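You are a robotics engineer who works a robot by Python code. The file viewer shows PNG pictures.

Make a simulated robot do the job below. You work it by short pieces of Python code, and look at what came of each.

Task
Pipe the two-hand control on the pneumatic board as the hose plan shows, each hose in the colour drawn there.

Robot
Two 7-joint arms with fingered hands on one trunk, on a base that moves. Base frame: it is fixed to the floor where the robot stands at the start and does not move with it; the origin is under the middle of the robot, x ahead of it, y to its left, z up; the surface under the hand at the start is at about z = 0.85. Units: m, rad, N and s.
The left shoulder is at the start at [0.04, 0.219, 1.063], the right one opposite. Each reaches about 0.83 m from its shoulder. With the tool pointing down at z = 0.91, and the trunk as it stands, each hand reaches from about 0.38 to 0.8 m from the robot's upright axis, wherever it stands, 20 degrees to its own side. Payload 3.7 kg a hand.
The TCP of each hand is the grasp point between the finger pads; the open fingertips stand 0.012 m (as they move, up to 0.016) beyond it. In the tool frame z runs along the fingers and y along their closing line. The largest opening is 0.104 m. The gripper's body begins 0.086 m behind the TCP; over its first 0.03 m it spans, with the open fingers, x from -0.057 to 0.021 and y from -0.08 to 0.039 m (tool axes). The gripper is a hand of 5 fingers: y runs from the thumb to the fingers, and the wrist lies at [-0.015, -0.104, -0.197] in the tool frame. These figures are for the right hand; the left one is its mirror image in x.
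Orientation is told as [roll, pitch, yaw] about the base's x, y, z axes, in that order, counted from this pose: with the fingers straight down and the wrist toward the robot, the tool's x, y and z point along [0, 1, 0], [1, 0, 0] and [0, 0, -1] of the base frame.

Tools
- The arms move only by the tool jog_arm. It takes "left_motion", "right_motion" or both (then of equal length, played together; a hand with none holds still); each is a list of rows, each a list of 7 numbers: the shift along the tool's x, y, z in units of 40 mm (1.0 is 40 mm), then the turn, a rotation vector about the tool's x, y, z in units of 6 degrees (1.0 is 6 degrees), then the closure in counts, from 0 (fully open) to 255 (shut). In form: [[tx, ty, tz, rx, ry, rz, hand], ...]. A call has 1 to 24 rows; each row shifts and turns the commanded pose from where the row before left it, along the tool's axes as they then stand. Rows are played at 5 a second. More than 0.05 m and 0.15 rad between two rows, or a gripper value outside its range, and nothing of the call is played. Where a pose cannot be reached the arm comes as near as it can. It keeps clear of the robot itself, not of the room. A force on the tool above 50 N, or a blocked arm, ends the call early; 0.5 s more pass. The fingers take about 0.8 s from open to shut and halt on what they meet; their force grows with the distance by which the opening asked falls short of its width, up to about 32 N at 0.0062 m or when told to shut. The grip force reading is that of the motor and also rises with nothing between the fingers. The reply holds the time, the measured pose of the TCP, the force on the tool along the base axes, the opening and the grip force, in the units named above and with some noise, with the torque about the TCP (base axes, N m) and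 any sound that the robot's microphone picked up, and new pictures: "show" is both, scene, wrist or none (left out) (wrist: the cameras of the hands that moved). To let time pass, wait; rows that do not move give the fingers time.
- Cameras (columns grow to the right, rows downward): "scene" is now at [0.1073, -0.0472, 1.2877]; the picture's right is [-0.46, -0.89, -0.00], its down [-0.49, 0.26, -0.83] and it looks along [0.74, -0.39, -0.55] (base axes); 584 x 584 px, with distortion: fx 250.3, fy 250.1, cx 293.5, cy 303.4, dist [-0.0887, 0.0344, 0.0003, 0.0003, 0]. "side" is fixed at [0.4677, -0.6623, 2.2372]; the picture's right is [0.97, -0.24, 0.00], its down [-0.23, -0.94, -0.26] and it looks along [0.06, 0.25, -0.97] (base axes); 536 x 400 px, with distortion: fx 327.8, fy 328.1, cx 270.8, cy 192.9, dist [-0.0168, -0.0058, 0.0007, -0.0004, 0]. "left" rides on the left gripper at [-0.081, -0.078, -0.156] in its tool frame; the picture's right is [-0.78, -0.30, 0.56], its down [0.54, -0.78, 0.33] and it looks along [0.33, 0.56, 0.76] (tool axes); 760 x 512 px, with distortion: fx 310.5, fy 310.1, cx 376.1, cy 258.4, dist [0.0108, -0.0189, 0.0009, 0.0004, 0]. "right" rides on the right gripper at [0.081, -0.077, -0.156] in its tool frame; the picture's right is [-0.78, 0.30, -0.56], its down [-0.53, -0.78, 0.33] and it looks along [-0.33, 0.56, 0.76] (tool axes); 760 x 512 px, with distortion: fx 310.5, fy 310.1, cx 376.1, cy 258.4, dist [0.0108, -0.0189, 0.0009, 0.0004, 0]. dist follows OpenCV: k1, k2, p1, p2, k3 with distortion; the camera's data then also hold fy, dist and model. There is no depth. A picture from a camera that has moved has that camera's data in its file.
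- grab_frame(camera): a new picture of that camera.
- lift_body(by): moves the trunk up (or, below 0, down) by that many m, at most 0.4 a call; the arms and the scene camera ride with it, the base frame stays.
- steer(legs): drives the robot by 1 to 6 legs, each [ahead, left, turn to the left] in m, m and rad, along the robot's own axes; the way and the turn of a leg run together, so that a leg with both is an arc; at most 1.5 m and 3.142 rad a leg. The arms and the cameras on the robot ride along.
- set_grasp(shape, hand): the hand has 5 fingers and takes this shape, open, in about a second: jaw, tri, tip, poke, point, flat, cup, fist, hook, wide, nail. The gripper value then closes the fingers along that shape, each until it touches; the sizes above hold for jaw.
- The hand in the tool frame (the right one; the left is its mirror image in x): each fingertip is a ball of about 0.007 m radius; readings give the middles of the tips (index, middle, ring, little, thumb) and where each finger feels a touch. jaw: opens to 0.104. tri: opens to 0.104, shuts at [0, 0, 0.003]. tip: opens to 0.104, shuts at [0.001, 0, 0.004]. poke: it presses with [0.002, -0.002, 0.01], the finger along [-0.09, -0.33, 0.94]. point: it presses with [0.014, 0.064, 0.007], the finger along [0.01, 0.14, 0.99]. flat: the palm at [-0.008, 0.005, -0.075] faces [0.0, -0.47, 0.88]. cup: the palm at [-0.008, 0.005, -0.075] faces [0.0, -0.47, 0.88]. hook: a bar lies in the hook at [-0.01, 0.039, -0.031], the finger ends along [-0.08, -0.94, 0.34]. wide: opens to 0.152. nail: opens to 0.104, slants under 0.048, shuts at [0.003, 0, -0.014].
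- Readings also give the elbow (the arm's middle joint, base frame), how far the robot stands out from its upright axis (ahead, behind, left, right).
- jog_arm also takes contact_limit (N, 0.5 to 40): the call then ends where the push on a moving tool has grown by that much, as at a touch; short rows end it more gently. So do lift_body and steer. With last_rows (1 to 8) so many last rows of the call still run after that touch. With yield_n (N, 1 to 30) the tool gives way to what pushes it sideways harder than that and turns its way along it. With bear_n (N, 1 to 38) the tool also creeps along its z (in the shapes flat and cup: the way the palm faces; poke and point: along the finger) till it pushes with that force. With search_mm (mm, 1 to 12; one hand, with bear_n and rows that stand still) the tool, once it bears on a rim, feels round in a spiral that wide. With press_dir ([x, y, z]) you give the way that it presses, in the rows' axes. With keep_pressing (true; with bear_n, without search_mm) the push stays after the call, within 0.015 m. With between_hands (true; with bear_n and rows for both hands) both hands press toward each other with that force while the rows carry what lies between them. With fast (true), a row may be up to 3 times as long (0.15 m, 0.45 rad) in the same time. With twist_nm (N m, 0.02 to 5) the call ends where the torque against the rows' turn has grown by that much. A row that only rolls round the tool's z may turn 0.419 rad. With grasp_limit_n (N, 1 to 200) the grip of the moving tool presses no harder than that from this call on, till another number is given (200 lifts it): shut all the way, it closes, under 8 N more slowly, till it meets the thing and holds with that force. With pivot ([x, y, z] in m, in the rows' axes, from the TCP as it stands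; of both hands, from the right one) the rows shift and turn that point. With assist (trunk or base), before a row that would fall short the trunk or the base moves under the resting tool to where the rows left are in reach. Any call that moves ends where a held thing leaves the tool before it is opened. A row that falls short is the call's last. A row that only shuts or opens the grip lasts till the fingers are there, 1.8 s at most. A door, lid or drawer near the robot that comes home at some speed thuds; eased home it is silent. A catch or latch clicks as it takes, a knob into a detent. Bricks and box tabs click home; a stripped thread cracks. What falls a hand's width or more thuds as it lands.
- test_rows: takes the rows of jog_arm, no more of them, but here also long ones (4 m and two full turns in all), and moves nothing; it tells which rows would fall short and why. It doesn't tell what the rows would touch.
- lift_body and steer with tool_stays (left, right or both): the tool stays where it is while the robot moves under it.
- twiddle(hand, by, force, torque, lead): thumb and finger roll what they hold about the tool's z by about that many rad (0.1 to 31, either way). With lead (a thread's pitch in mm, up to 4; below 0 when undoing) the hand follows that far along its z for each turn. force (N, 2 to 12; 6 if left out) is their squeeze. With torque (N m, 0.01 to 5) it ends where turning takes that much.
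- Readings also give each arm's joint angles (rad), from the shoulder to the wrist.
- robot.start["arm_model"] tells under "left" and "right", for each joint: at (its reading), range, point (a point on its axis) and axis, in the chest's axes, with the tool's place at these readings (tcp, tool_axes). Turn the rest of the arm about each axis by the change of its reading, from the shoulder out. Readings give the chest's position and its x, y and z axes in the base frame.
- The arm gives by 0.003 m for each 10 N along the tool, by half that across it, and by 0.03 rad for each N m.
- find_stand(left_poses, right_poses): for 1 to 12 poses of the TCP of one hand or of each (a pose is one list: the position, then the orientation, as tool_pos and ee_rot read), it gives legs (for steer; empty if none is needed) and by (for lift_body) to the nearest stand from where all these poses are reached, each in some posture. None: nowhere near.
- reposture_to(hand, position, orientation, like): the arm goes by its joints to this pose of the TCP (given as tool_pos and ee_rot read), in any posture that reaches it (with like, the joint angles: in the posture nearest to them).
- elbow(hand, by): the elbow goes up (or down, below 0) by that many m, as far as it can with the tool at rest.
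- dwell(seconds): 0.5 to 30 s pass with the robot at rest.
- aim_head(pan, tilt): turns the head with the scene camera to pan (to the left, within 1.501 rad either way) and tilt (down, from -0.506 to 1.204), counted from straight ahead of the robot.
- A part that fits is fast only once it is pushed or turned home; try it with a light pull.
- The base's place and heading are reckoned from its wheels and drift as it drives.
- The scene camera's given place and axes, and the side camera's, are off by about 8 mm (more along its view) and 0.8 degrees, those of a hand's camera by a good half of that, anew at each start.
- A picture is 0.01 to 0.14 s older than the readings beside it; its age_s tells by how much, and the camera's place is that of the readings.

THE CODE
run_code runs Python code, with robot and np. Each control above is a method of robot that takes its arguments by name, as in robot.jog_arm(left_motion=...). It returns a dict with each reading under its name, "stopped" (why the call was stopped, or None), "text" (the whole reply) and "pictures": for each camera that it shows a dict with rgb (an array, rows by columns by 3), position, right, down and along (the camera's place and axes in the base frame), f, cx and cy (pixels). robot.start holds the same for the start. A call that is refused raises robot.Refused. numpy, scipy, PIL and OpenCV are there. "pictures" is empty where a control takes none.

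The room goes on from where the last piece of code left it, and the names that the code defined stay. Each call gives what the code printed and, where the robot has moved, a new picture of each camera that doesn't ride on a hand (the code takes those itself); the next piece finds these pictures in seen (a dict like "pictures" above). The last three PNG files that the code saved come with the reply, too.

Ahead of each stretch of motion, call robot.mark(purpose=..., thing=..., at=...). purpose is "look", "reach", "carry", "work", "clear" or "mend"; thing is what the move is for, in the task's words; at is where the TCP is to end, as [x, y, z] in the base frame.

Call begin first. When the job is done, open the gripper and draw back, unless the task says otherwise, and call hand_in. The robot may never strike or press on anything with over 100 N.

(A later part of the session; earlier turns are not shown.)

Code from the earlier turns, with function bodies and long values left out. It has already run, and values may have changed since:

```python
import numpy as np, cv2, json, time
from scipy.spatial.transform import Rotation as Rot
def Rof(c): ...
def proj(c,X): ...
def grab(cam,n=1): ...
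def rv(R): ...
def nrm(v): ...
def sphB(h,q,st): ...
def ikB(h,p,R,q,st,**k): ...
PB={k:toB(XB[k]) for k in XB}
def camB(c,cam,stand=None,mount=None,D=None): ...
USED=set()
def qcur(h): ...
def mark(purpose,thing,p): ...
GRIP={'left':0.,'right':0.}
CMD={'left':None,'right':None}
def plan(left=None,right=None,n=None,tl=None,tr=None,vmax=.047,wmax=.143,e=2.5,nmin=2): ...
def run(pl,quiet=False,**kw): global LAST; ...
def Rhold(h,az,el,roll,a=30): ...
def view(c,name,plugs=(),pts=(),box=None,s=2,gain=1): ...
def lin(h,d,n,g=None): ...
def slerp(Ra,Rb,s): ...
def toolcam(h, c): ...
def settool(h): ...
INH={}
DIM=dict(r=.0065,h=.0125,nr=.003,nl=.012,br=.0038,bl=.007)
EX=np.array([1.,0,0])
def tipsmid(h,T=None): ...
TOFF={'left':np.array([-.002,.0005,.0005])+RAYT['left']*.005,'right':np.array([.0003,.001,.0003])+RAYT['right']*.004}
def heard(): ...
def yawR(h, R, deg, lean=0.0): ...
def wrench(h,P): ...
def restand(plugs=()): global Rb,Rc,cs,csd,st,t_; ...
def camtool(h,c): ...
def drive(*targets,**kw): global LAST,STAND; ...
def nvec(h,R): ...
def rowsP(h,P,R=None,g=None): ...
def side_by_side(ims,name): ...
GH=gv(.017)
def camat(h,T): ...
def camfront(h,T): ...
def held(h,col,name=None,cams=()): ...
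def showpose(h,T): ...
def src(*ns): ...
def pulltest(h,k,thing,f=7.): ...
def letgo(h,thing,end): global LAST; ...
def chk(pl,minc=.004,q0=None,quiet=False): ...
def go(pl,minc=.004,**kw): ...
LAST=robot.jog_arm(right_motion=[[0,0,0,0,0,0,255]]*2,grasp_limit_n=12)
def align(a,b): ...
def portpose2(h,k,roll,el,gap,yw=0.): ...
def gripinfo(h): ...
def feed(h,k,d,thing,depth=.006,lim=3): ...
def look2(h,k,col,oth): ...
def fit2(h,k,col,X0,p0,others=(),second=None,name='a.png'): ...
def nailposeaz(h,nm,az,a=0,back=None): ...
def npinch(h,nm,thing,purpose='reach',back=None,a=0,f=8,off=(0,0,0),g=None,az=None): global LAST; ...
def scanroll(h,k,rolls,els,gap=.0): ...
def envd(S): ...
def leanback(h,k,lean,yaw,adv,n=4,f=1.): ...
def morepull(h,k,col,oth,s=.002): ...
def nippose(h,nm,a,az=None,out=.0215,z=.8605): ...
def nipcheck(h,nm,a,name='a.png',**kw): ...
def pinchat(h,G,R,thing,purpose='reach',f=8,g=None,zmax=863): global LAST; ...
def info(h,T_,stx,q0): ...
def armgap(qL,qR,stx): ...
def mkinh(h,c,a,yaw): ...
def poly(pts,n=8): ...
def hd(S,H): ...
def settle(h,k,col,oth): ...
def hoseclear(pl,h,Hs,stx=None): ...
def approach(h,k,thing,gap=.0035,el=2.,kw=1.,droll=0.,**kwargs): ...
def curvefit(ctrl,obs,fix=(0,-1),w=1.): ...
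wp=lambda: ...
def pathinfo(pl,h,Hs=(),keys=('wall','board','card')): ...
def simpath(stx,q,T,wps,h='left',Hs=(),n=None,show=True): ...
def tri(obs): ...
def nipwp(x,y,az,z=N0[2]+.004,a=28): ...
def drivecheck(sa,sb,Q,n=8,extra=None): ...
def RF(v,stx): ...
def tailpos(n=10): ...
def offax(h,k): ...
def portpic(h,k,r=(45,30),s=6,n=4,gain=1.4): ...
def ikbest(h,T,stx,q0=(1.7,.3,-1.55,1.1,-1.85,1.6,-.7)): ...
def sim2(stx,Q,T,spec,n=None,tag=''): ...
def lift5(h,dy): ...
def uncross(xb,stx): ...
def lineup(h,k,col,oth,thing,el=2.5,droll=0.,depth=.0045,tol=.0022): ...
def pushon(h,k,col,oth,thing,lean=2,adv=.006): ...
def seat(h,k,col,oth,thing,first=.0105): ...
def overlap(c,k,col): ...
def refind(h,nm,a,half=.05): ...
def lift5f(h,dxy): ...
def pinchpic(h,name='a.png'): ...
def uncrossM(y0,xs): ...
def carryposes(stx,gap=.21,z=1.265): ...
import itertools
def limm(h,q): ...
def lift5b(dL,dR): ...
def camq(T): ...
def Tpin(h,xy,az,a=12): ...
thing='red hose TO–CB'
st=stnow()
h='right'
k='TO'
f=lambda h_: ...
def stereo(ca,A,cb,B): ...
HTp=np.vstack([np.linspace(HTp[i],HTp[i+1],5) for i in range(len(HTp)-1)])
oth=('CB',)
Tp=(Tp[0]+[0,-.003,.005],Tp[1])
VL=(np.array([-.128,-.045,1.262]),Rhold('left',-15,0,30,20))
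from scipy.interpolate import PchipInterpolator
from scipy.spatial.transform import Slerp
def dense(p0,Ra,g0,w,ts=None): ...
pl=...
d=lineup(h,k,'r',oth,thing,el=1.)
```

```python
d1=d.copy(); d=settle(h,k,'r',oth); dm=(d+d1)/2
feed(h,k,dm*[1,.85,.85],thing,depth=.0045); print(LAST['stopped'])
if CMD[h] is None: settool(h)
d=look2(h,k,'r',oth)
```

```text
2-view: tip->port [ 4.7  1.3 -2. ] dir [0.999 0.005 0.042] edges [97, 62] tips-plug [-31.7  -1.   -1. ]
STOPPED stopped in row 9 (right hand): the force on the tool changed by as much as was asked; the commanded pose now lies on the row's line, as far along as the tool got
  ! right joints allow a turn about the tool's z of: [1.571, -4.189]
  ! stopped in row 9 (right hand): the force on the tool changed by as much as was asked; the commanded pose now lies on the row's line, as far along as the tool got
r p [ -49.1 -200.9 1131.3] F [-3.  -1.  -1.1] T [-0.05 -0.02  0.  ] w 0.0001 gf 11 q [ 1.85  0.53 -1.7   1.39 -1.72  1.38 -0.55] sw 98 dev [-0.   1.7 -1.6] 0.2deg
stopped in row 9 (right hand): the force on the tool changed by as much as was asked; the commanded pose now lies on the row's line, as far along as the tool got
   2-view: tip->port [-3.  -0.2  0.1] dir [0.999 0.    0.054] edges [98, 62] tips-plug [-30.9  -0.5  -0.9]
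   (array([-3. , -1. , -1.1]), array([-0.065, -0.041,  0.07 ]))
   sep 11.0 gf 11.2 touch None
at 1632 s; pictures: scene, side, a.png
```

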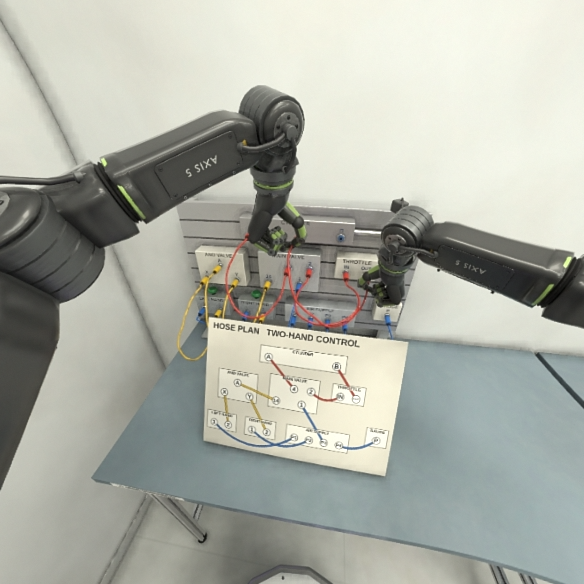

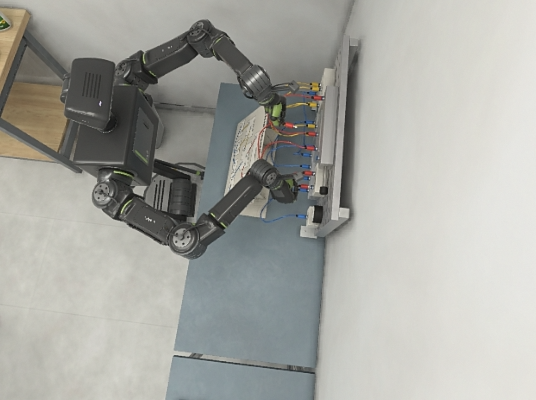

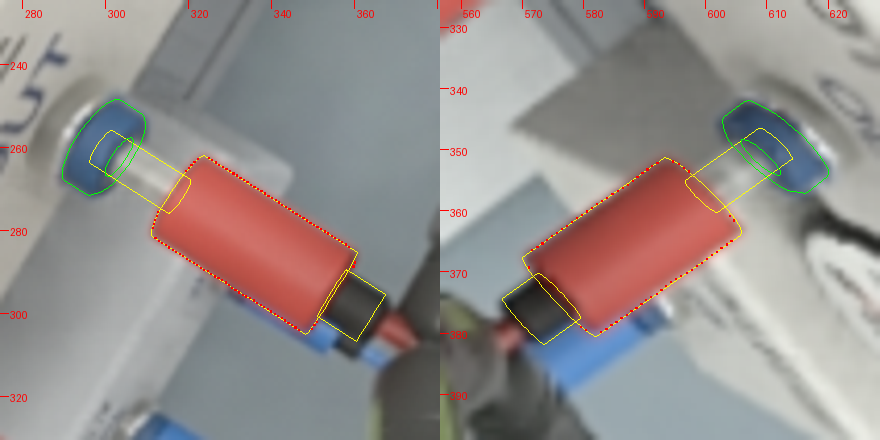

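```python
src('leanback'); d=pushon(h,k,'r',oth,thing,lean=0,adv=.005)
```

```text
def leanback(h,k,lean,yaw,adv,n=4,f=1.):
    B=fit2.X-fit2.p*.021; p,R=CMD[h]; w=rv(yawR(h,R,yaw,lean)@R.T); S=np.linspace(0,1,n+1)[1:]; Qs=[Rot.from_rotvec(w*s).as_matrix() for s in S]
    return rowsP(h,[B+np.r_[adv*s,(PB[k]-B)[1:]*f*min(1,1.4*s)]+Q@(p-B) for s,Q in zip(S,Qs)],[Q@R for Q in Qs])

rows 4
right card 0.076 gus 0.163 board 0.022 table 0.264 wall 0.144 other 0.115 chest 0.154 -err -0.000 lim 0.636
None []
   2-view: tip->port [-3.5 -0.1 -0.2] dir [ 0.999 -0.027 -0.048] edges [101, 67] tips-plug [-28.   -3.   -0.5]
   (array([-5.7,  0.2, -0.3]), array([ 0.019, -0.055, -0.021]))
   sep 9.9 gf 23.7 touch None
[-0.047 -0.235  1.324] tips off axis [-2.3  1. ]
at 1633 s; pictures: scene, side, a.png
```

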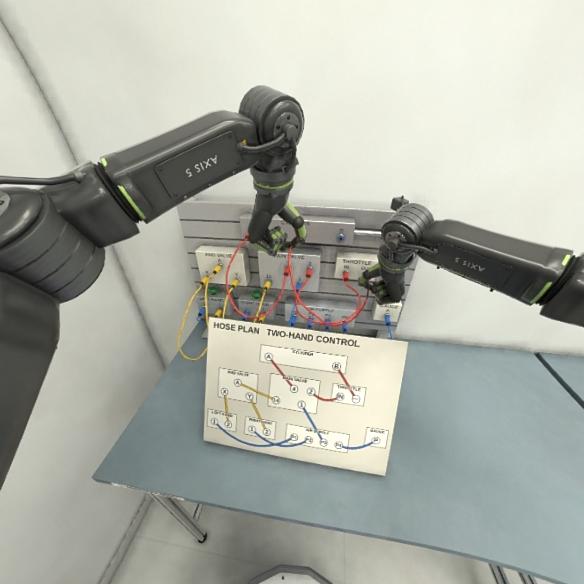

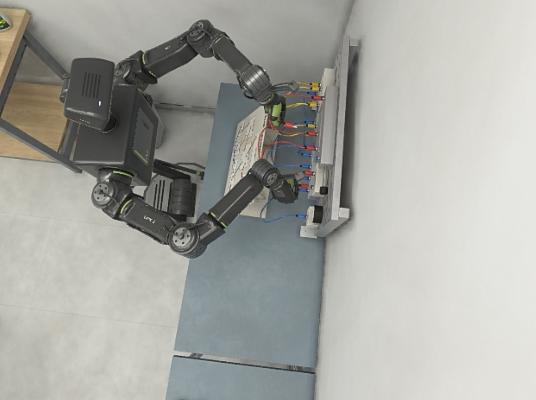

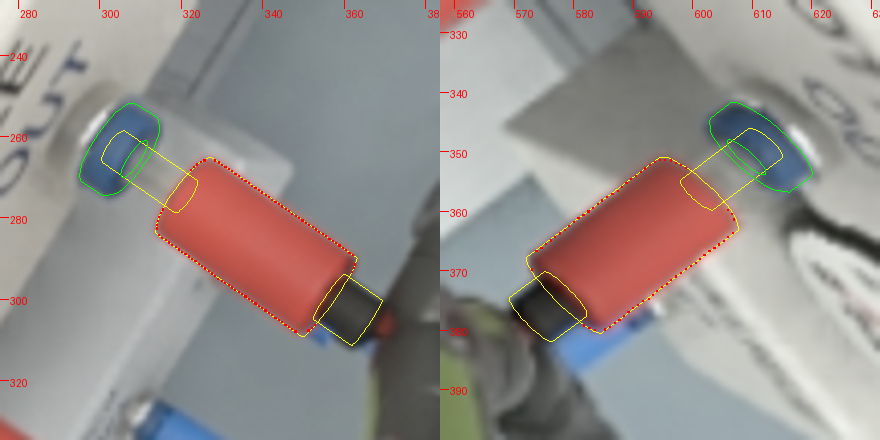

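```python
mark('work',thing+' into '+k,CMD[h][0]+EX*.004); run(lin(h,[.004,.001,-.0012],3),quiet=True); print(heard()); d=look2(h,k,'r',oth); print(offax(h,k)*1000)
```

```text
[]
   2-view: tip->port [-5.9 -0.   0.1] dir [ 0.998 -0.054 -0.02 ] edges [100, 65] tips-plug [-28.5  -3.2  -2. ]
   (array([-6.8, -1.3, -1.2]), array([ 0.02 , -0.099,  0.042]))
   sep 7.7 gf 24.3 touch None
[-1.784 -1.566]
at 1634 s; pictures: scene, side, a.png
```

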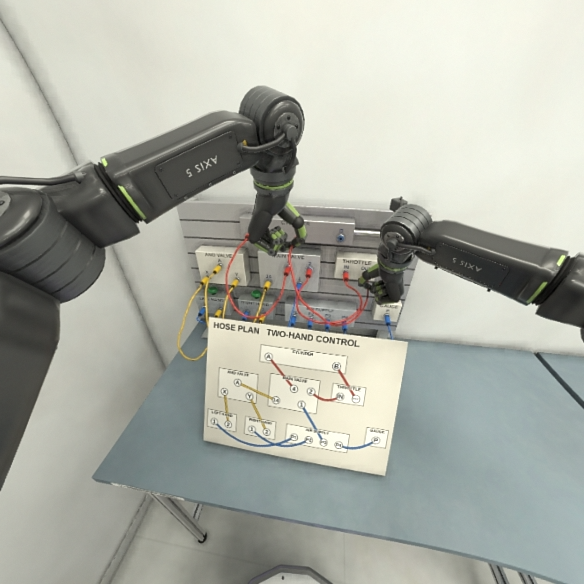

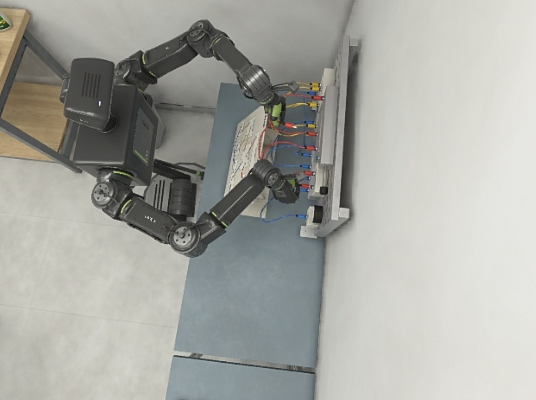

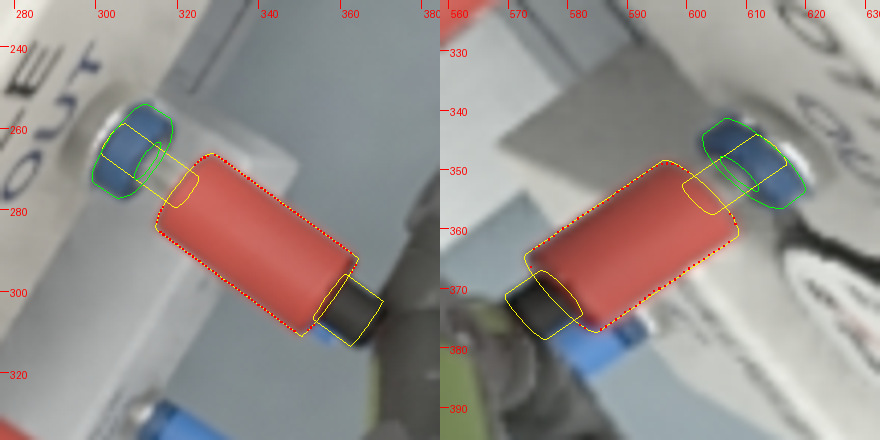

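```python
mark('work',thing+' into '+k,CMD[h][0]+EX*.0105); run(lin(h,[.0105,0,0],4),quiet=True); hd_=heard(); print(hd_); d=look2(h,k,'r',oth); print(offax(h,k)*1000)
if any('snap' in l for l in hd_) and d[0]<-.0115:
    pulltest(h,k,thing+' in '+k,f=7); d=look2(h,k,'r',oth); F_,_=wrench(h,PB[k])
    if d[0]<-.0113 and F_[0]>4: USED.add(k); print(k,'HOLDS')
```

```text
[]
   2-view: tip->port [-7.   0.  -0.1] dir [ 0.998 -0.067  0.003] edges [95, 61] tips-plug [-23.3  -3.5  -1.6]
   (array([-18.4,  -3.2,  -0.8]), array([ 0.055, -0.031,  0.103]))
   sep 8.8 gf 7.9 touch [[0.0086, -0.0011, -0.0106], None, None, None, [0.0036, -0.0064, -0.0132]]
[-1.779 -1.592]
at 1635 s; pictures: scene, side, a.png
```

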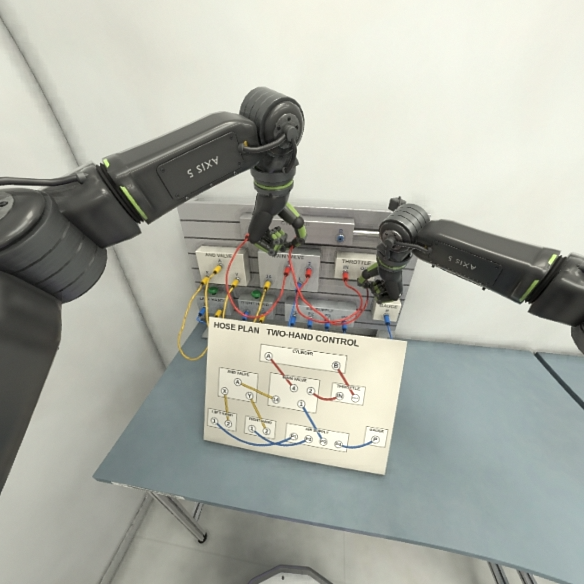

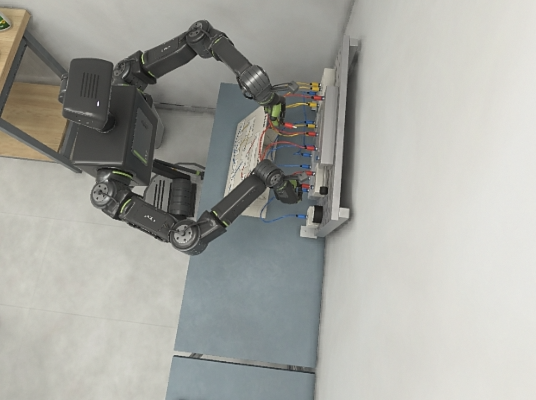

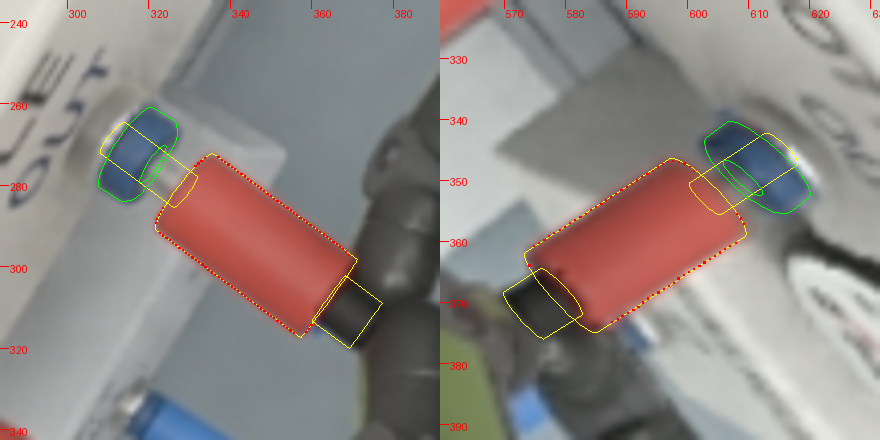

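```python
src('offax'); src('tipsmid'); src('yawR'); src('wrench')
T_=toolcam(h,grab(h,1)); ft=np.array(LAST[h+'_fingertips'])[[0,4]]; W_=T_[0]+(ft+TOFF[h])@T_[1].T; print('tips rel port',((W_-PB[k])*1000).round(1)); print('plug centre',((fit2.X-PB[k])*1000).round(1),'boot end',((fit2.X-fit2.p*.021-PB[k])*1000).round(1),DIM); print(T_[1].round(3))
ca,cb=fit2.c
ua=proj(ca,fit2.X-fit2.p*.02)[0].round(); ub=proj(cb,fit2.X-fit2.p*.02)[0].round()
side_by_side([view(ca,None,box=(ua[0]-45,ua[1]-45,ua[0]+45,ua[1]+45),s=6,gain=1.7),view(cb,None,box=(ub[0]-34,ub[1]-34,ub[0]+34,ub[1]+34),s=8,gain=1.7)],'a.png')
```

```text
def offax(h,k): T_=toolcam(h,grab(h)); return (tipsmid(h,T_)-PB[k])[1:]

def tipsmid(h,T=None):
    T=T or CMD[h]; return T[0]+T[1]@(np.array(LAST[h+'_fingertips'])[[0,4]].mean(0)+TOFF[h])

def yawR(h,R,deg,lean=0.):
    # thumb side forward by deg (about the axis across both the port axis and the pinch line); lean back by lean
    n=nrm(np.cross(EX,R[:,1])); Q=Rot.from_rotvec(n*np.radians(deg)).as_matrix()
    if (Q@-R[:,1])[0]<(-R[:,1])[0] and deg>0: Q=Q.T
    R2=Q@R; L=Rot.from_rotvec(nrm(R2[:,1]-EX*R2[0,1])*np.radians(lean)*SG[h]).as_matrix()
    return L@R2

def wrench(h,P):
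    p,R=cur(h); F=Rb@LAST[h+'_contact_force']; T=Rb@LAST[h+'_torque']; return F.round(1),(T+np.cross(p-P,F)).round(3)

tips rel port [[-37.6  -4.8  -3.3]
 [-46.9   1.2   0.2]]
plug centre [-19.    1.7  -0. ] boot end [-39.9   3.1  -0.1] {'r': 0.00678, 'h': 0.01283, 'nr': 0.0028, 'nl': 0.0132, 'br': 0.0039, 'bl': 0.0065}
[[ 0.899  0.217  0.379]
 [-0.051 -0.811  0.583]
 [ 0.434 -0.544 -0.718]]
at 1635 s; pictures: a.png
```

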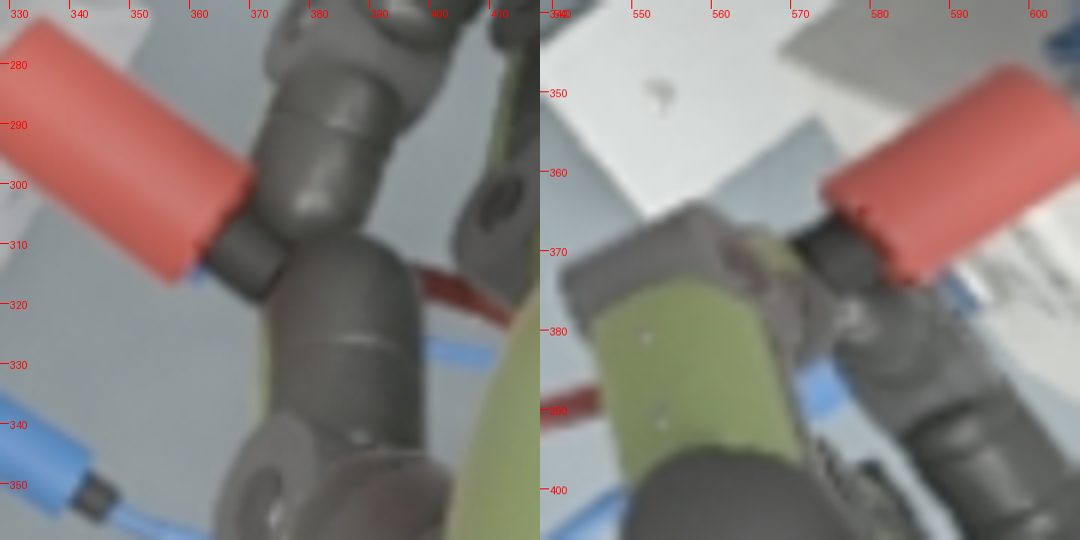

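```python
p,R=CMD[h]; B=tipsmid(h); R2=yawR(h,R,12,0); w=rv(R2@R.T); S=np.linspace(0,1,6)[1:]; Qs=[Rot.from_rotvec(w*max(0,(s-.2)/.8)).as_matrix() for s in S]
pl=rowsP(h,[B+np.array([-.0065*min(1,s*1.8),-.0003*s,.0003*s])+Q@(p-B) for s,Q in zip(S,Qs)],[Q@R for Q in Qs])
print(hoseclear(pl,h,[HTp]).ravel().round(3))
mark('mend',thing+' into '+k,pl[h]['P'][-1]); go(pl,quiet=True,grasp_limit_n=24); print(heard()); d=look2(h,k,'r',oth); print(offax(h,k)*1000)
def tipsrel(h,k):
    T_=toolcam(h,grab(h,1)); ft=np.array(LAST[h+'_fingertips'])[[0,4]]; W_=T_[0]+(ft+TOFF[h])@T_[1].T; print('tips rel port',((W_-PB[k])*1000).round(1).tolist(),'boot end',((fit2.X-fit2.p*.0193-PB[k])*1000).round(1))
tipsrel(h,k)
```

```text
[0.016 0.016 0.016 0.016 0.016 0.016]
rows 5
right card 0.085 gus 0.169 board 0.015 table 0.264 wall 0.119 other 0.094 chest 0.139 -err -0.000 lim 0.512
[]
   2-view: tip->port [-8.7 -0.1 -0.1] dir [ 1.    -0.023 -0.001] edges [99, 61] tips-plug [-26.5  -1.9  -1.2]
   (array([-4.8, -0. , -1.6]), array([ 0.015, -0.092,  0.005]))
   sep 6.2 gf 20.1 touch None
[-1.157 -1.07 ]
tips rel port [[-41.2, -3.9, -2.5], [-46.4, 1.6, 0.3]] boot end [-36.6   1.2   0.2]
at 1637 s; pictures: scene, side, a.png
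```

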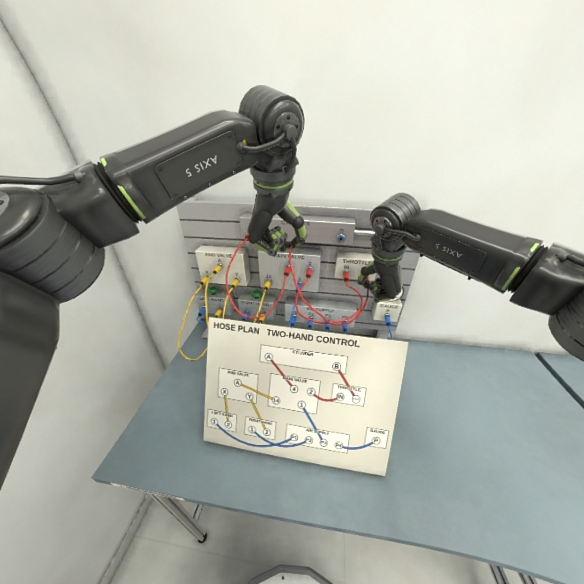

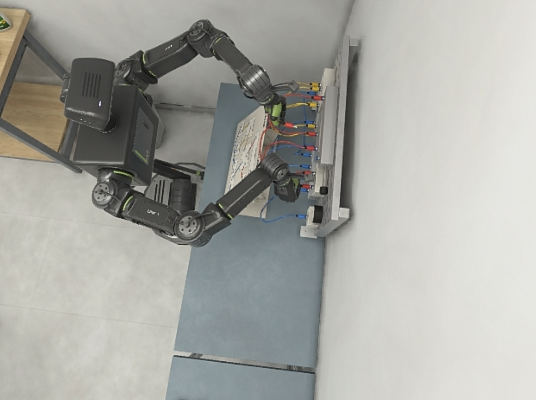

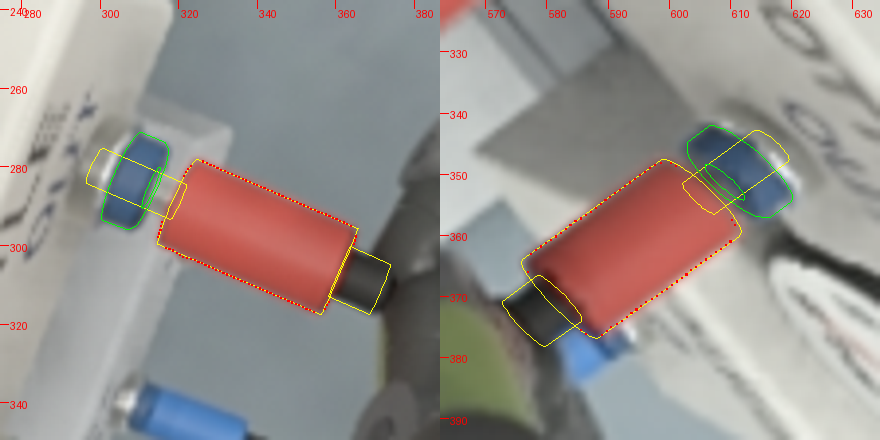

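```python
mark('work',thing+' into '+k,CMD[h][0]+EX*.0085); run(lin(h,[.0085,0,0],4),quiet=True); hd_=heard(); print(hd_); d=look2(h,k,'r',oth); tipsrel(h,k)
if any('snap' in l for l in hd_) and d[0]<-.0115:
    pulltest(h,k,thing+' in '+k,f=7); d=look2(h,k,'r',oth); F_,_=wrench(h,PB[k])
    if d[0]<-.0113 and F_[0]>4: USED.add(k); print(k,'HOLDS')
```

```text
['heard: snap']
   2-view: tip->port [-12.   -0.   -0.5] dir [ 1.    -0.024 -0.009] edges [99, 62] tips-plug [-25.1  -3.3  -2.2]
   (array([-13.9,  -1.1,  -2. ]), array([ 0.02 , -0.116,  0.021]))
   sep 5.1 gf 24.1 touch [[0.0041, -0.0028, -0.011], None, None, None, None]
tips rel port [[-36.0, -5.2, -2.2], [-42.2, -0.1, -0.9]] boot end [-33.3   1.1   0.9]
   pull [ 5.4 -1.  -2. ] []
   2-view: tip->port [-12.1  -0.1   0.2] dir [ 0.999 -0.025 -0.025] edges [101, 63] tips-plug [-28.9  -3.2  -1.5]
   (array([ 5.4, -1. , -2. ]), array([ 0.01 , -0.012,  0.008]))
   sep 5.6 gf 24.3 touch None
TO HOLDS
at 1639 s; pictures: scene, side, a.png
```

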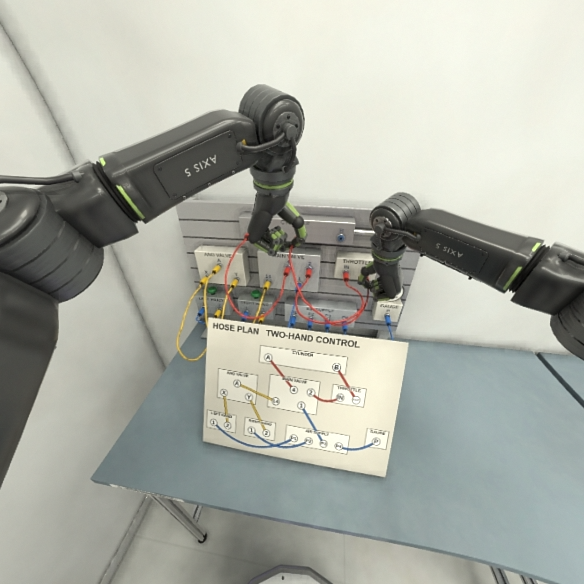

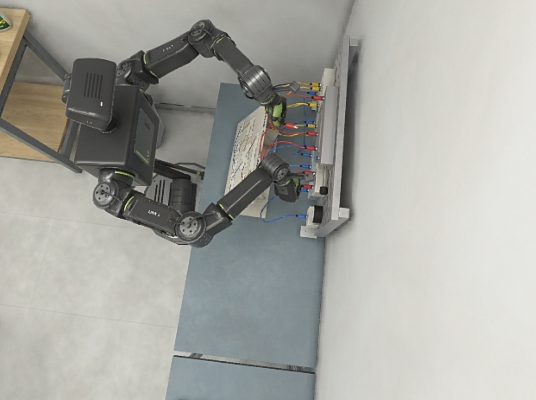

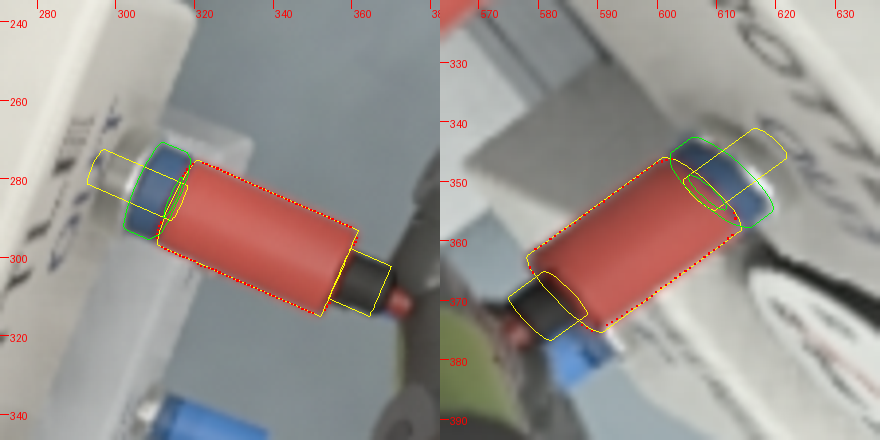

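```python
held('left','r'); 
S6=(-.706,-.18,-.29,st[3])
Tp=portpose2('left','CB',33,3,.024); Te=portpose2('left','CB',33,-2,-.018)
for T in (Tp,Te):
    q,e=ikbest('left',T,S6,q0=qcur('left')); print(q.round(2),np.max(np.abs(e)).round(4),camfront('left',T),envd(sphB('left',q,S6))['board'].round(3))
qL,_=ikbest('left',Tp,S6,q0=qcur('left'))
ctR=camtool('right',grab('right',1))
def camqR(T):
    o=dict(ctR); o['position']=T[0]+T[1]@ctR['position']; o['right'],o['down'],o['along']=(T[1]@Rof(ctR)).T; return o
out=[]
for x_,y_,z_,az,roll,a_ in itertools.product((-.13,-.16),(-.29,-.32,-.35),(1.22,1.25,1.28,1.31),(40,27,15),(25,32,40),(15,22)):
    V=(np.array([x_,y_,z_]),Rhold('right',az,0,roll,a_)); c=camqR(V); u=proj(c,np.array([PB['CB'],PB['CB']-EX*.065])); dep=(PB['CB']-c['position']); ang=np.degrees(np.arccos(nrm(dep)@c['along']))
    if ang>50 or u[:,0].min()<40 or u[:,1].max()>470: continue
    ov=overlap(c,'CB','r'); ov=min(list(ov.values())+[25])
    if ov<9: continue
    out.append((np.linalg.norm(dep)-ov*.002,V,(x_,y_,z_,az,roll,a_),u.round().tolist(),ov,round(np.linalg.norm(dep),3),c['position'].round(3)))
print(len(out)); n_ok=0
for o in sorted(out,key=lambda o:o[0]):
    q,e=ikbest('right',o[1],S6,q0=qcur('right')); g_=armgap(qL,q,S6)
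    if np.max(np.abs(e))>.001 or g_<.085 or q[3]<.45: continue
    print(*o[2:],'q4 %.2f q6 %.2f gap %.3f'%(q[3],q[5],g_)); n_ok+=1
    if n_ok>10: break
print(overlap(camat('left',Tp),'CB','r'))
```

```text
plug in tool [-34.9  -9.3 -16.9] a 5.7 yaw -5.8 boot end - pads [-10.2  -6.4  -9. ] [100]
[ 1.96  0.5  -1.58  1.04 -1.47  1.9  -0.6 ] 0.0001 [-0.019 -0.112  1.39 ] 0.071
[ 1.94  0.22 -1.64  0.4  -1.51  1.96 -0.98] 0.0 [ 0.036 -0.112  1.389] 0.03
10
(-0.16, -0.29, 1.25, 15, 40, 22) [[46.0, 347.0], [124.0, 403.0]] 9.2 0.311 [-0.129 -0.337  1.434] q4 1.07 q6 1.60 gap 0.130
(-0.16, -0.29, 1.31, 27, 25, 15) [[53.0, 268.0], [109.0, 339.0]] 13.3 0.322 [-0.124 -0.275  1.498] q4 0.64 q6 1.79 gap 0.090
(-0.16, -0.29, 1.31, 15, 25, 15) [[46.0, 334.0], [119.0, 391.0]] 10.1 0.324 [-0.122 -0.283  1.498] q4 0.62 q6 1.84 gap 0.097
{'TI': -10.3}
at 1639 s; pictures: none, as the robot has not moved
```

```python
gripinfo('left'); held('left','r','a.png'); cl=camB(grab('left',2),'left'); view(cl,'b.png',box=(330,180,700,460),s=3,gain=1.2)
```

```text
sep 12.9 gf 6.2 touch None
  plug in tool [-35.   -9.4 -17. ] a 6.3 yaw -5.6 boot end - pads [-10.3  -6.5  -9.4] [101]
at 1639 s; pictures: a.png, b.png
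```

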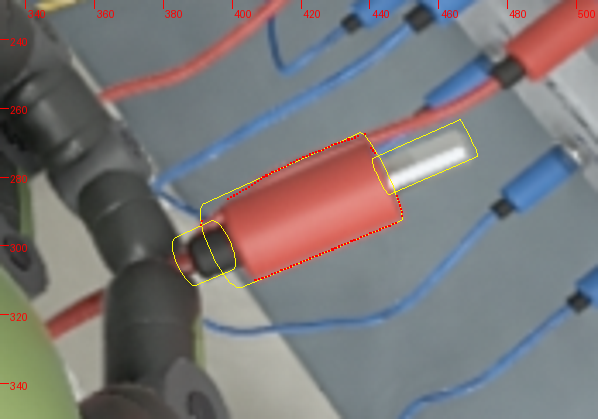

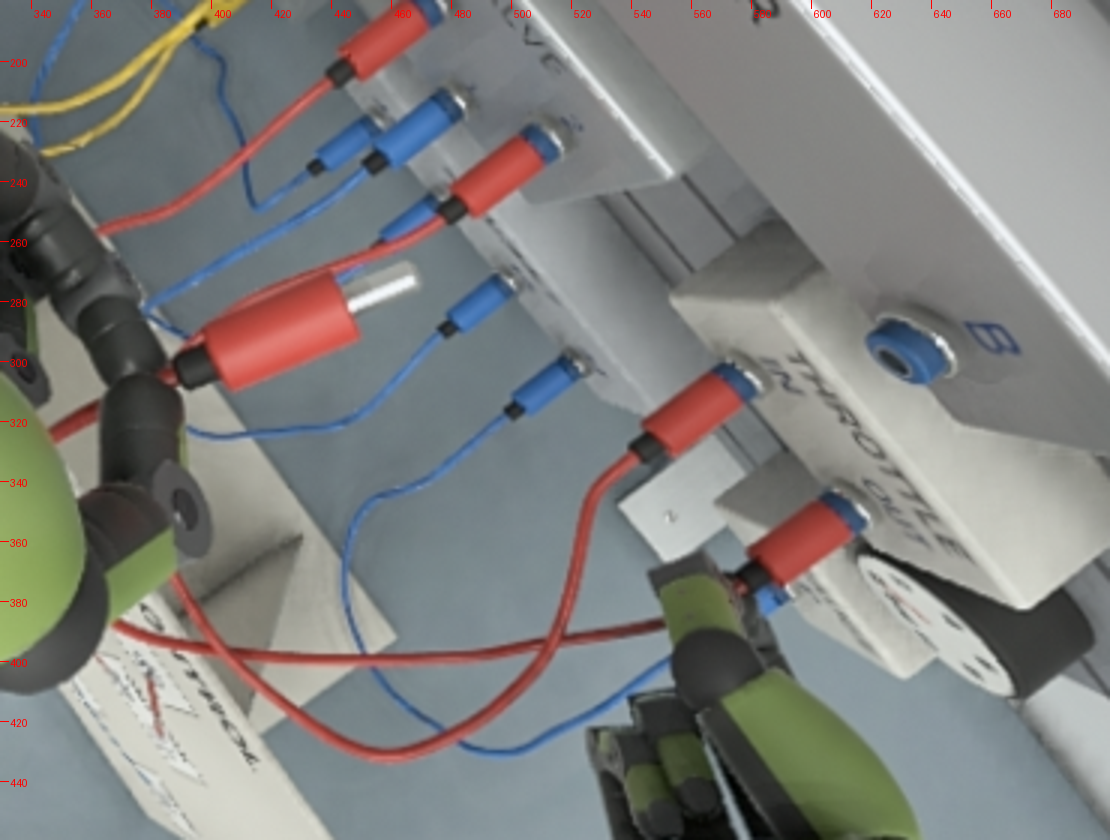

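```python
INH['left']=mkinh('left',(-31.8,-3.0,-1.8),13.5,-2.9)
ct_=camtool('left',grab('left',1))
for roll in (18,22,44,48,52,56):
    s=''
    for gap,el in ((.024,3),(.004,2.5),(-.018,0)):
        T=portpose2('left','CB',roll,el,gap); q,e=ikbest('left',T,S6,q0=qcur('left')); s+=' | q4 %.2f q6 %.2f e%.3f bd %.3f %s'%(q[3],q[5],np.max(np.abs(e)),envd(sphB('left',q,S6))['board'],overlap(camq(T),'CB','r'))
    print(roll,s,camfront('left',T))
Tp=portpose2('left','CB',50,3,.024); qL,_=ikbest('left',Tp,S6,q0=qcur('left')); out=[]
for x_,y_,z_,az,roll,a_ in itertools.product((-.13,-.15),(-.25,-.27,-.29,-.31),(1.23,1.26,1.29,1.31),(35,25,15),(22,30,40),(15,22,28)):
    V=(np.array([x_,y_,z_]),Rhold('right',az,0,roll,a_)); c=camqR(V); u=proj(c,np.array([PB['CB'],PB['CB']-EX*.065])); dep=(PB['CB']-c['position']); ang=np.degrees(np.arccos(nrm(dep)@c['along']))
    if ang>48 or u[:,0].min()<60 or u[:,1].max()>470: continue
    ov=overlap(c,'CB','r'); ov=min(list(ov.values())+[25])
    if ov<9: continue
    out.append((np.linalg.norm(dep)-ov*.002,V,(x_,y_,z_,az,roll,a_),u.round().tolist(),ov,round(np.linalg.norm(dep),3),c['position'].round(3)))
print(len(out)); n_ok=0
for o in sorted(out,key=lambda o:o[0]):
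    q,e=ikbest('right',o[1],S6,q0=qcur('right')); g_=armgap(qL,q,S6)
    if np.max(np.abs(e))>.001 or g_<.085 or q[3]<.45: continue
    print(*o[2:],'q4 %.2f q6 %.2f gap %.3f'%(q[3],q[5],g_)); n_ok+=1
    if n_ok>10: break
```

```text
18  | q4 1.09 q6 1.96 e0.000 bd 0.071 {'TI': 22.7} | q4 0.94 q6 1.95 e0.000 bd 0.051 {'TI': 21.9} | q4 0.66 q6 1.87 e0.000 bd 0.030 {'TI': 21.1} [ 0.009 -0.155  1.411]
22  | q4 1.12 q6 1.93 e0.000 bd 0.071 {'TI': 14.3} | q4 0.98 q6 1.92 e0.000 bd 0.051 {'TI': 13.6} | q4 0.70 q6 1.92 e0.000 bd 0.030 {'TI': 13.0} [ 0.009 -0.143  1.411]
44  | q4 1.27 q6 1.73 e0.000 bd 0.071 {'TI': -8.0, 'TO': 24.6} | q4 1.14 q6 1.73 e0.000 bd 0.052 {'TI': -8.4, 'TO': 23.8} | q4 0.92 q6 1.76 e0.000 bd 0.030 {'TI': -8.7, 'TO': 23.1} [ 0.009 -0.077  1.402]
48  | q4 1.29 q6 1.69 e0.000 bd 0.071 {'TI': -0.1, 'TO': 15.0} | q4 1.17 q6 1.69 e0.000 bd 0.052 {'TI': -0.5, 'TO': 14.3} | q4 0.95 q6 1.72 e0.000 bd 0.030 {'TI': -0.9, 'TO': 13.7} [ 0.009 -0.066  1.397]
52  | q4 1.32 q6 1.64 e0.000 bd 0.071 {'TI': 7.8, 'TO': 5.5} | q4 1.19 q6 1.65 e0.000 bd 0.052 {'TI': 7.3, 'TO': 4.9} | q4 0.98 q6 1.69 e0.000 bd 0.030 {'TI': 6.8, 'TO': 4.5} [ 0.009 -0.055  1.392]
56  | q4 1.34 q6 1.60 e0.000 bd 0.071 {'TI': 15.7, 'TO': -3.9} | q4 1.22 q6 1.61 e0.000 bd 0.052 {'TI': 15.1, 'TO': -4.4} | q4 1.01 q6 1.65 e0.000 bd 0.030 {'TI': 14.4, 'TO': -4.7} [ 0.009 -0.044  1.386]
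159
(-0.13, -0.25, 1.26, 35, 22, 15) [[92.0, 225.0], [145.0, 319.0]] 25 0.251 [-0.103 -0.222  1.448] q4 0.52 q6 1.67 gap 0.089
(-0.13, -0.25, 1.23, 35, 22, 22) [[74.0, 234.0], [129.0, 333.0]] 13.7 0.242 [-0.119 -0.235  1.421] q4 0.92 q6 1.53 gap 0.086
(-0.13, -0.25, 1.26, 25, 22, 22) [[96.0, 291.0], [162.0, 368.0]] 20.4 0.265 [-0.117 -0.237  1.451] q4 0.81 q6 1.62 gap 0.087
(-0.13, -0.25, 1.26, 35, 22, 22) [[112.0, 245.0], [160.0, 330.0]] 20.5 0.266 [-0.119 -0.235  1.451] q4 0.82 q6 1.58 gap 0.089
(-0.15, -0.25, 1.26, 35, 30, 15) [[81.0, 192.0], [137.0, 285.0]] 15.0 0.261 [-0.107 -0.243  1.447] q4 0.63 q6 1.71 gap 0.102
(-0.15, -0.25, 1.26, 25, 22, 22) [[77.0, 269.0], [141.0, 344.0]] 20.5 0.275 [-0.137 -0.237  1.451] q4 0.96 q6 1.63 gap 0.097
(-0.15, -0.25, 1.26, 35, 22, 22) [[98.0, 220.0], [145.0, 303.0]] 20.5 0.275 [-0.139 -0.235  1.451] q4 0.97 q6 1.58 gap 0.095
(-0.15, -0.25, 1.29, 25, 22, 15) [[86.0, 255.0], [148.0, 329.0]] 25 0.284 [-0.118 -0.227  1.478] q4 0.57 q6 1.77 gap 0.094
(-0.15, -0.25, 1.29, 35, 22, 15) [[107.0, 210.0], [153.0, 292.0]] 25 0.285 [-0.123 -0.222  1.478] q4 0.60 q6 1.73 gap 0.093
(-0.15, -0.25, 1.26, 15, 22, 22) [[65.0, 321.0], [145.0, 385.0]] 19.9 0.275 [-0.135 -0.24   1.451] q4 0.93 q6 1.69 gap 0.088
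(-0.13, -0.25, 1.29, 25, 22, 22) [[128.0, 295.0], [186.0, 361.0]] 24.2 0.29 [-0.117 -0.237  1.481] q4 0.66 q6 1.66 gap 0.093
at 1639 s; pictures: none, as the robot has not moved
```

```python
VR=(np.array([-.145,-.262,1.27]),Rhold('right',28,0,22,22)); c=camqR(VR); print(overlap(c,'CB','r'),proj(c,PB['CB']))
Lpre=portpose2('left','CB',50,3,.055); Lpre=(Lpre[0]+[0,.015,.02],Lpre[1]); print(Lpre[0])
p,R=CMD['right']; n_=nvec('right',R); print(n_)
Q0={x:qcur(x) for x in ('left','right')}; T0=dict(CMD)
specA=dict(right=[(p+n_*.012,R,GH),(p+n_*.05-EX*.012,R,GH),(p+n_*.10-EX*.05,slerp(R,VR[1],.5),GH),(VR[0],VR[1],GH)],tr=[.17,.42,.7,1],left=[(CMD['left'][0],CMD['left'][1],255),(Lpre[0],Lpre[1],255)],tl=[.35,1])
Q1,T1=sim2(st,Q0,T0,specA,tag='lift')
Qs=dict(Q1)
for s in np.linspace(0,1,5)[1:]:
    sx=tuple(np.array(st)*(1-s)+np.array(S6)*s); o=''
    for h_ in Qs:
        q,e=ikB(h_,T1[h_][0],T1[h_][1],Qs[h_],sx); q,e=ikB(h_,T1[h_][0],T1[h_][1],q,sx); Qs[h_]=q; o+=' %s e%.4f %s'%(h_[0],np.max(np.abs(e)),q.round(2))
    print(o,'gap %.3f'%armgap(Qs['left'],Qs['right'],sx))
Tp=portpose2('left','CB',50,3,.024); Te=portpose2('left','CB',50,0,-.018)
Q3,T3=sim2(S6,Qs,T1,dict(left=[(Tp[0],Tp[1],255),(Te[0],Te[1],255)],tl=[.5,1]),tag='port')
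```

```text
{'M2': 16.6} [[ 82.491 273.4  ]]
[-0.11  -0.126  1.247]
[-0.    -0.559  0.829]
lift rows 9
    l card 0.122 gus 0.275 board 0.102 table 0.374 wall 0.166 other 0.094 chest 0.099 -err -0.000 lim 0.256 [ 1.93  0.08 -1.42  0.91 -1.4   1.64 -0.58]
    r card 0.082 gus 0.169 board 0.007 table 0.266 wall 0.123 other 0.094 chest 0.142 -err -0.000 lim 0.252 [ 2.14  0.67 -1.61  1.52 -1.54  1.75 -0.97]
 l e0.0002 [ 1.92  0.26 -1.42  1.07 -1.4   1.65 -0.51] r e0.0001 [ 2.11  0.5  -1.6   1.39 -1.53  1.71 -1.  ] gap 0.102
 l e0.0001 [ 1.93  0.44 -1.43  1.21 -1.41  1.67 -0.46] r e0.0001 [ 2.09  0.33 -1.58  1.26 -1.52  1.68 -1.05] gap 0.102
 l e0.0001 [ 1.94  0.62 -1.43  1.32 -1.41  1.69 -0.42] r e0.0001 [ 2.08  0.15 -1.57  1.1  -1.52  1.65 -1.11] gap 0.102
 l e0.0001 [ 1.95  0.79 -1.43  1.43 -1.41  1.73 -0.4 ] r e0.0002 [ 2.07 -0.04 -1.55  0.92 -1.51  1.62 -1.2 ] gap 0.102
port rows 2
    l card 0.114 gus 0.261 board 0.030 table 0.347 wall 0.084 other 0.107 chest 0.161 -err -0.000 lim 0.296 [ 1.9   0.57 -1.47  0.96 -1.45  1.71 -0.65]
at 1639 s; pictures: none, as the robot has not moved
```

```python
for S6 in ((-.703,-.16,-.15,st[3]),(-.704,-.175,-.18,st[3]),(-.705,-.18,-.22,st[3]),(-.706,-.18,-.29,st[3])):
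    q,e=ikbest('left',Te,S6,q0=qcur('left')); print(S6[:3],q.round(2))
    if q[3]>.72 and np.max(np.abs(e))<.001: break
letgo('right',thing,VR[0]); p,R=CMD['right']
specA=dict(right=[(p+n_*.012,R,GH),(p+n_*.05-EX*.012,R,GH),(p+n_*.10-EX*.05,slerp(R,VR[1],.5),GH),(VR[0],VR[1],GH)],tr=[.17,.42,.7,1],left=[(CMD['left'][0],CMD['left'][1],255),(Lpre[0],Lpre[1],255)],tl=[.3,1])
go(plan(**specA,n=14),quiet=True,grasp_limit_n=14); print(LAST['stopped'],heard()); gripinfo('left')
h='left'; k='CB'; oth=()
mark('carry',thing,Lpre[0])
drive(S6[:3],tool_stays='both'); restand(); settool('left'); settool('right'); gripinfo('left'); print({x:CMD[x][0].round(3) for x in CMD})
cl=camB(grab('left',2),'left'); cr=camB(grab('right',2),'right'); view(cl,'a.png',box=(330,160,700,460),s=2.5,gain=1.2); view(cr,'b.png',box=(0,160,420,512),s=2.2,gain=1.2)
```

```text
(-0.703, -0.16, -0.15) [ 1.9   0.26 -1.47  0.68 -1.43  1.68 -0.76]
(-0.704, -0.175, -0.18) [ 1.9   0.36 -1.47  0.77 -1.43  1.69 -0.74]
rows 14
left card 0.122 gus 0.275 board 0.102 table 0.375 wall 0.166 other 0.094 chest 0.100 -err -0.000 lim 0.258
right card 0.084 gus 0.169 board 0.004 table 0.265 wall 0.120 other 0.094 chest 0.142 -err -0.000 lim 0.253
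None []
   sep 12.9 gf 6.2 touch None
stand [-0.696 -0.17  -0.183  1.23 ] None []
  stand fit n 14 shift [-1.3  1.2  0.4] rms 0.06
  st [-0.697 -0.169 -0.183  1.23 ]
   sep 12.9 gf 6.3 touch None
{'left': array([-0.11 , -0.122,  1.245]), 'right': array([-0.147, -0.259,  1.272])}
at 1647 s; pictures: scene, side, a.png, b.png
```

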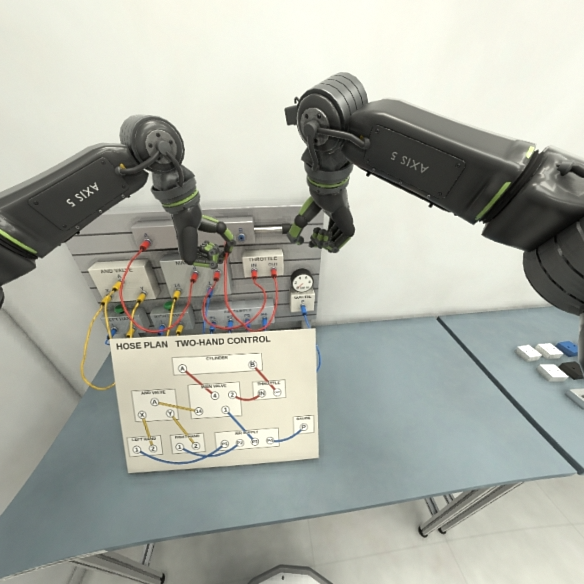

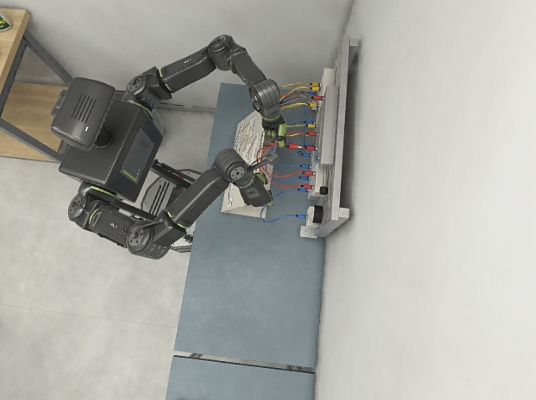

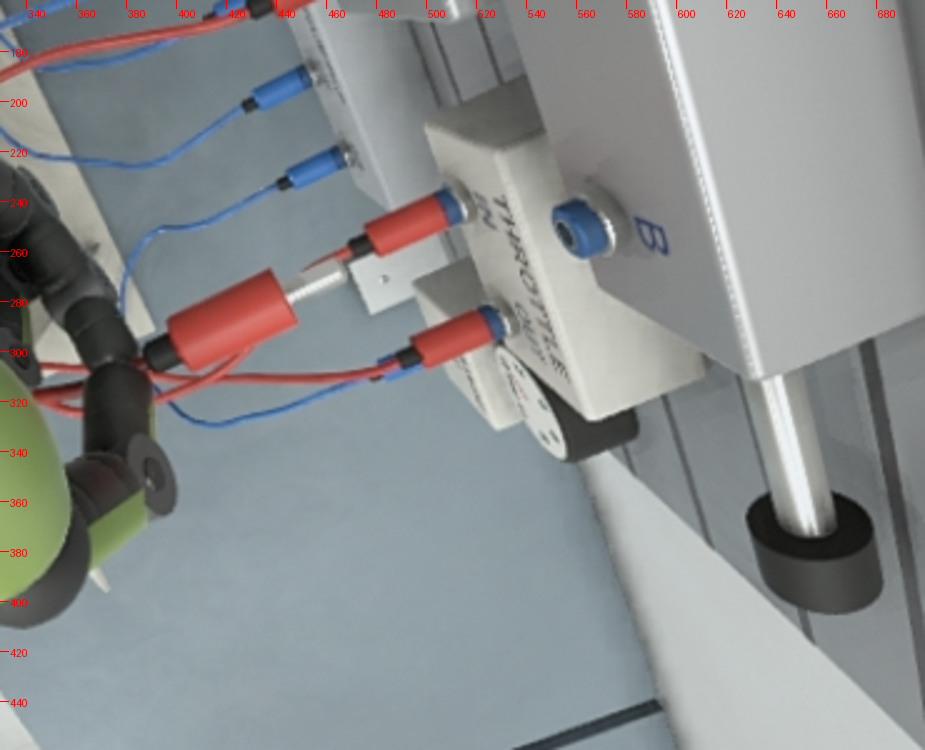

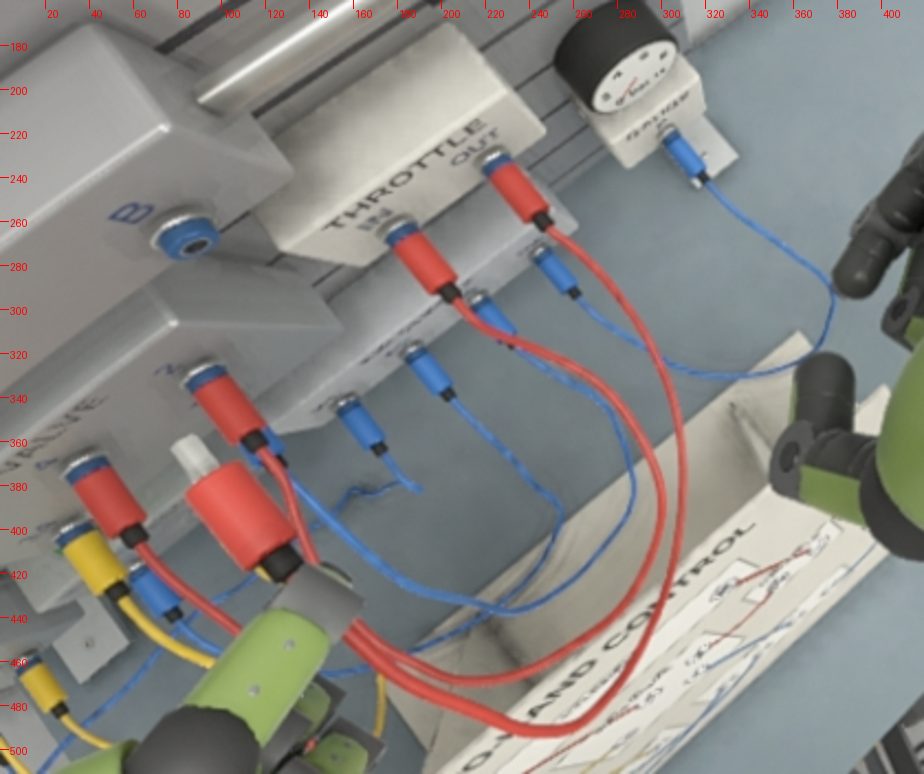

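```python
Tp=portpose2('left','CB',51,3,.022); showpose(h,Tp)
mark('carry',thing,Tp[0]); go(plan(left=[(Tp[0],Tp[1],255)],n=5),quiet=True); print(LAST['stopped'],heard()); gripinfo('left')
d=settle(h,k,'r',oth); print(INH[h])
```

```text
camera [-0.04  -0.058  1.393] at engagement x -0.013 plug dir [0.999 0.    0.052]
rows 5
left card 0.114 gus 0.261 board 0.069 table 0.352 wall 0.133 other 0.102 chest 0.158 -err -0.000 lim 0.318
None []
   sep 12.9 gf 6.3 touch None
   2-view: tip->port [21.9 -4.   1.9] dir [1.    0.026 0.017] edges [96, 98] tips-plug [-30.4  -1.3  -0.4]
(array([-0.034, -0.001, -0.003]), array([-0.972, -0.003,  0.237]))
at 1649 s; pictures: scene, side, a.png
```

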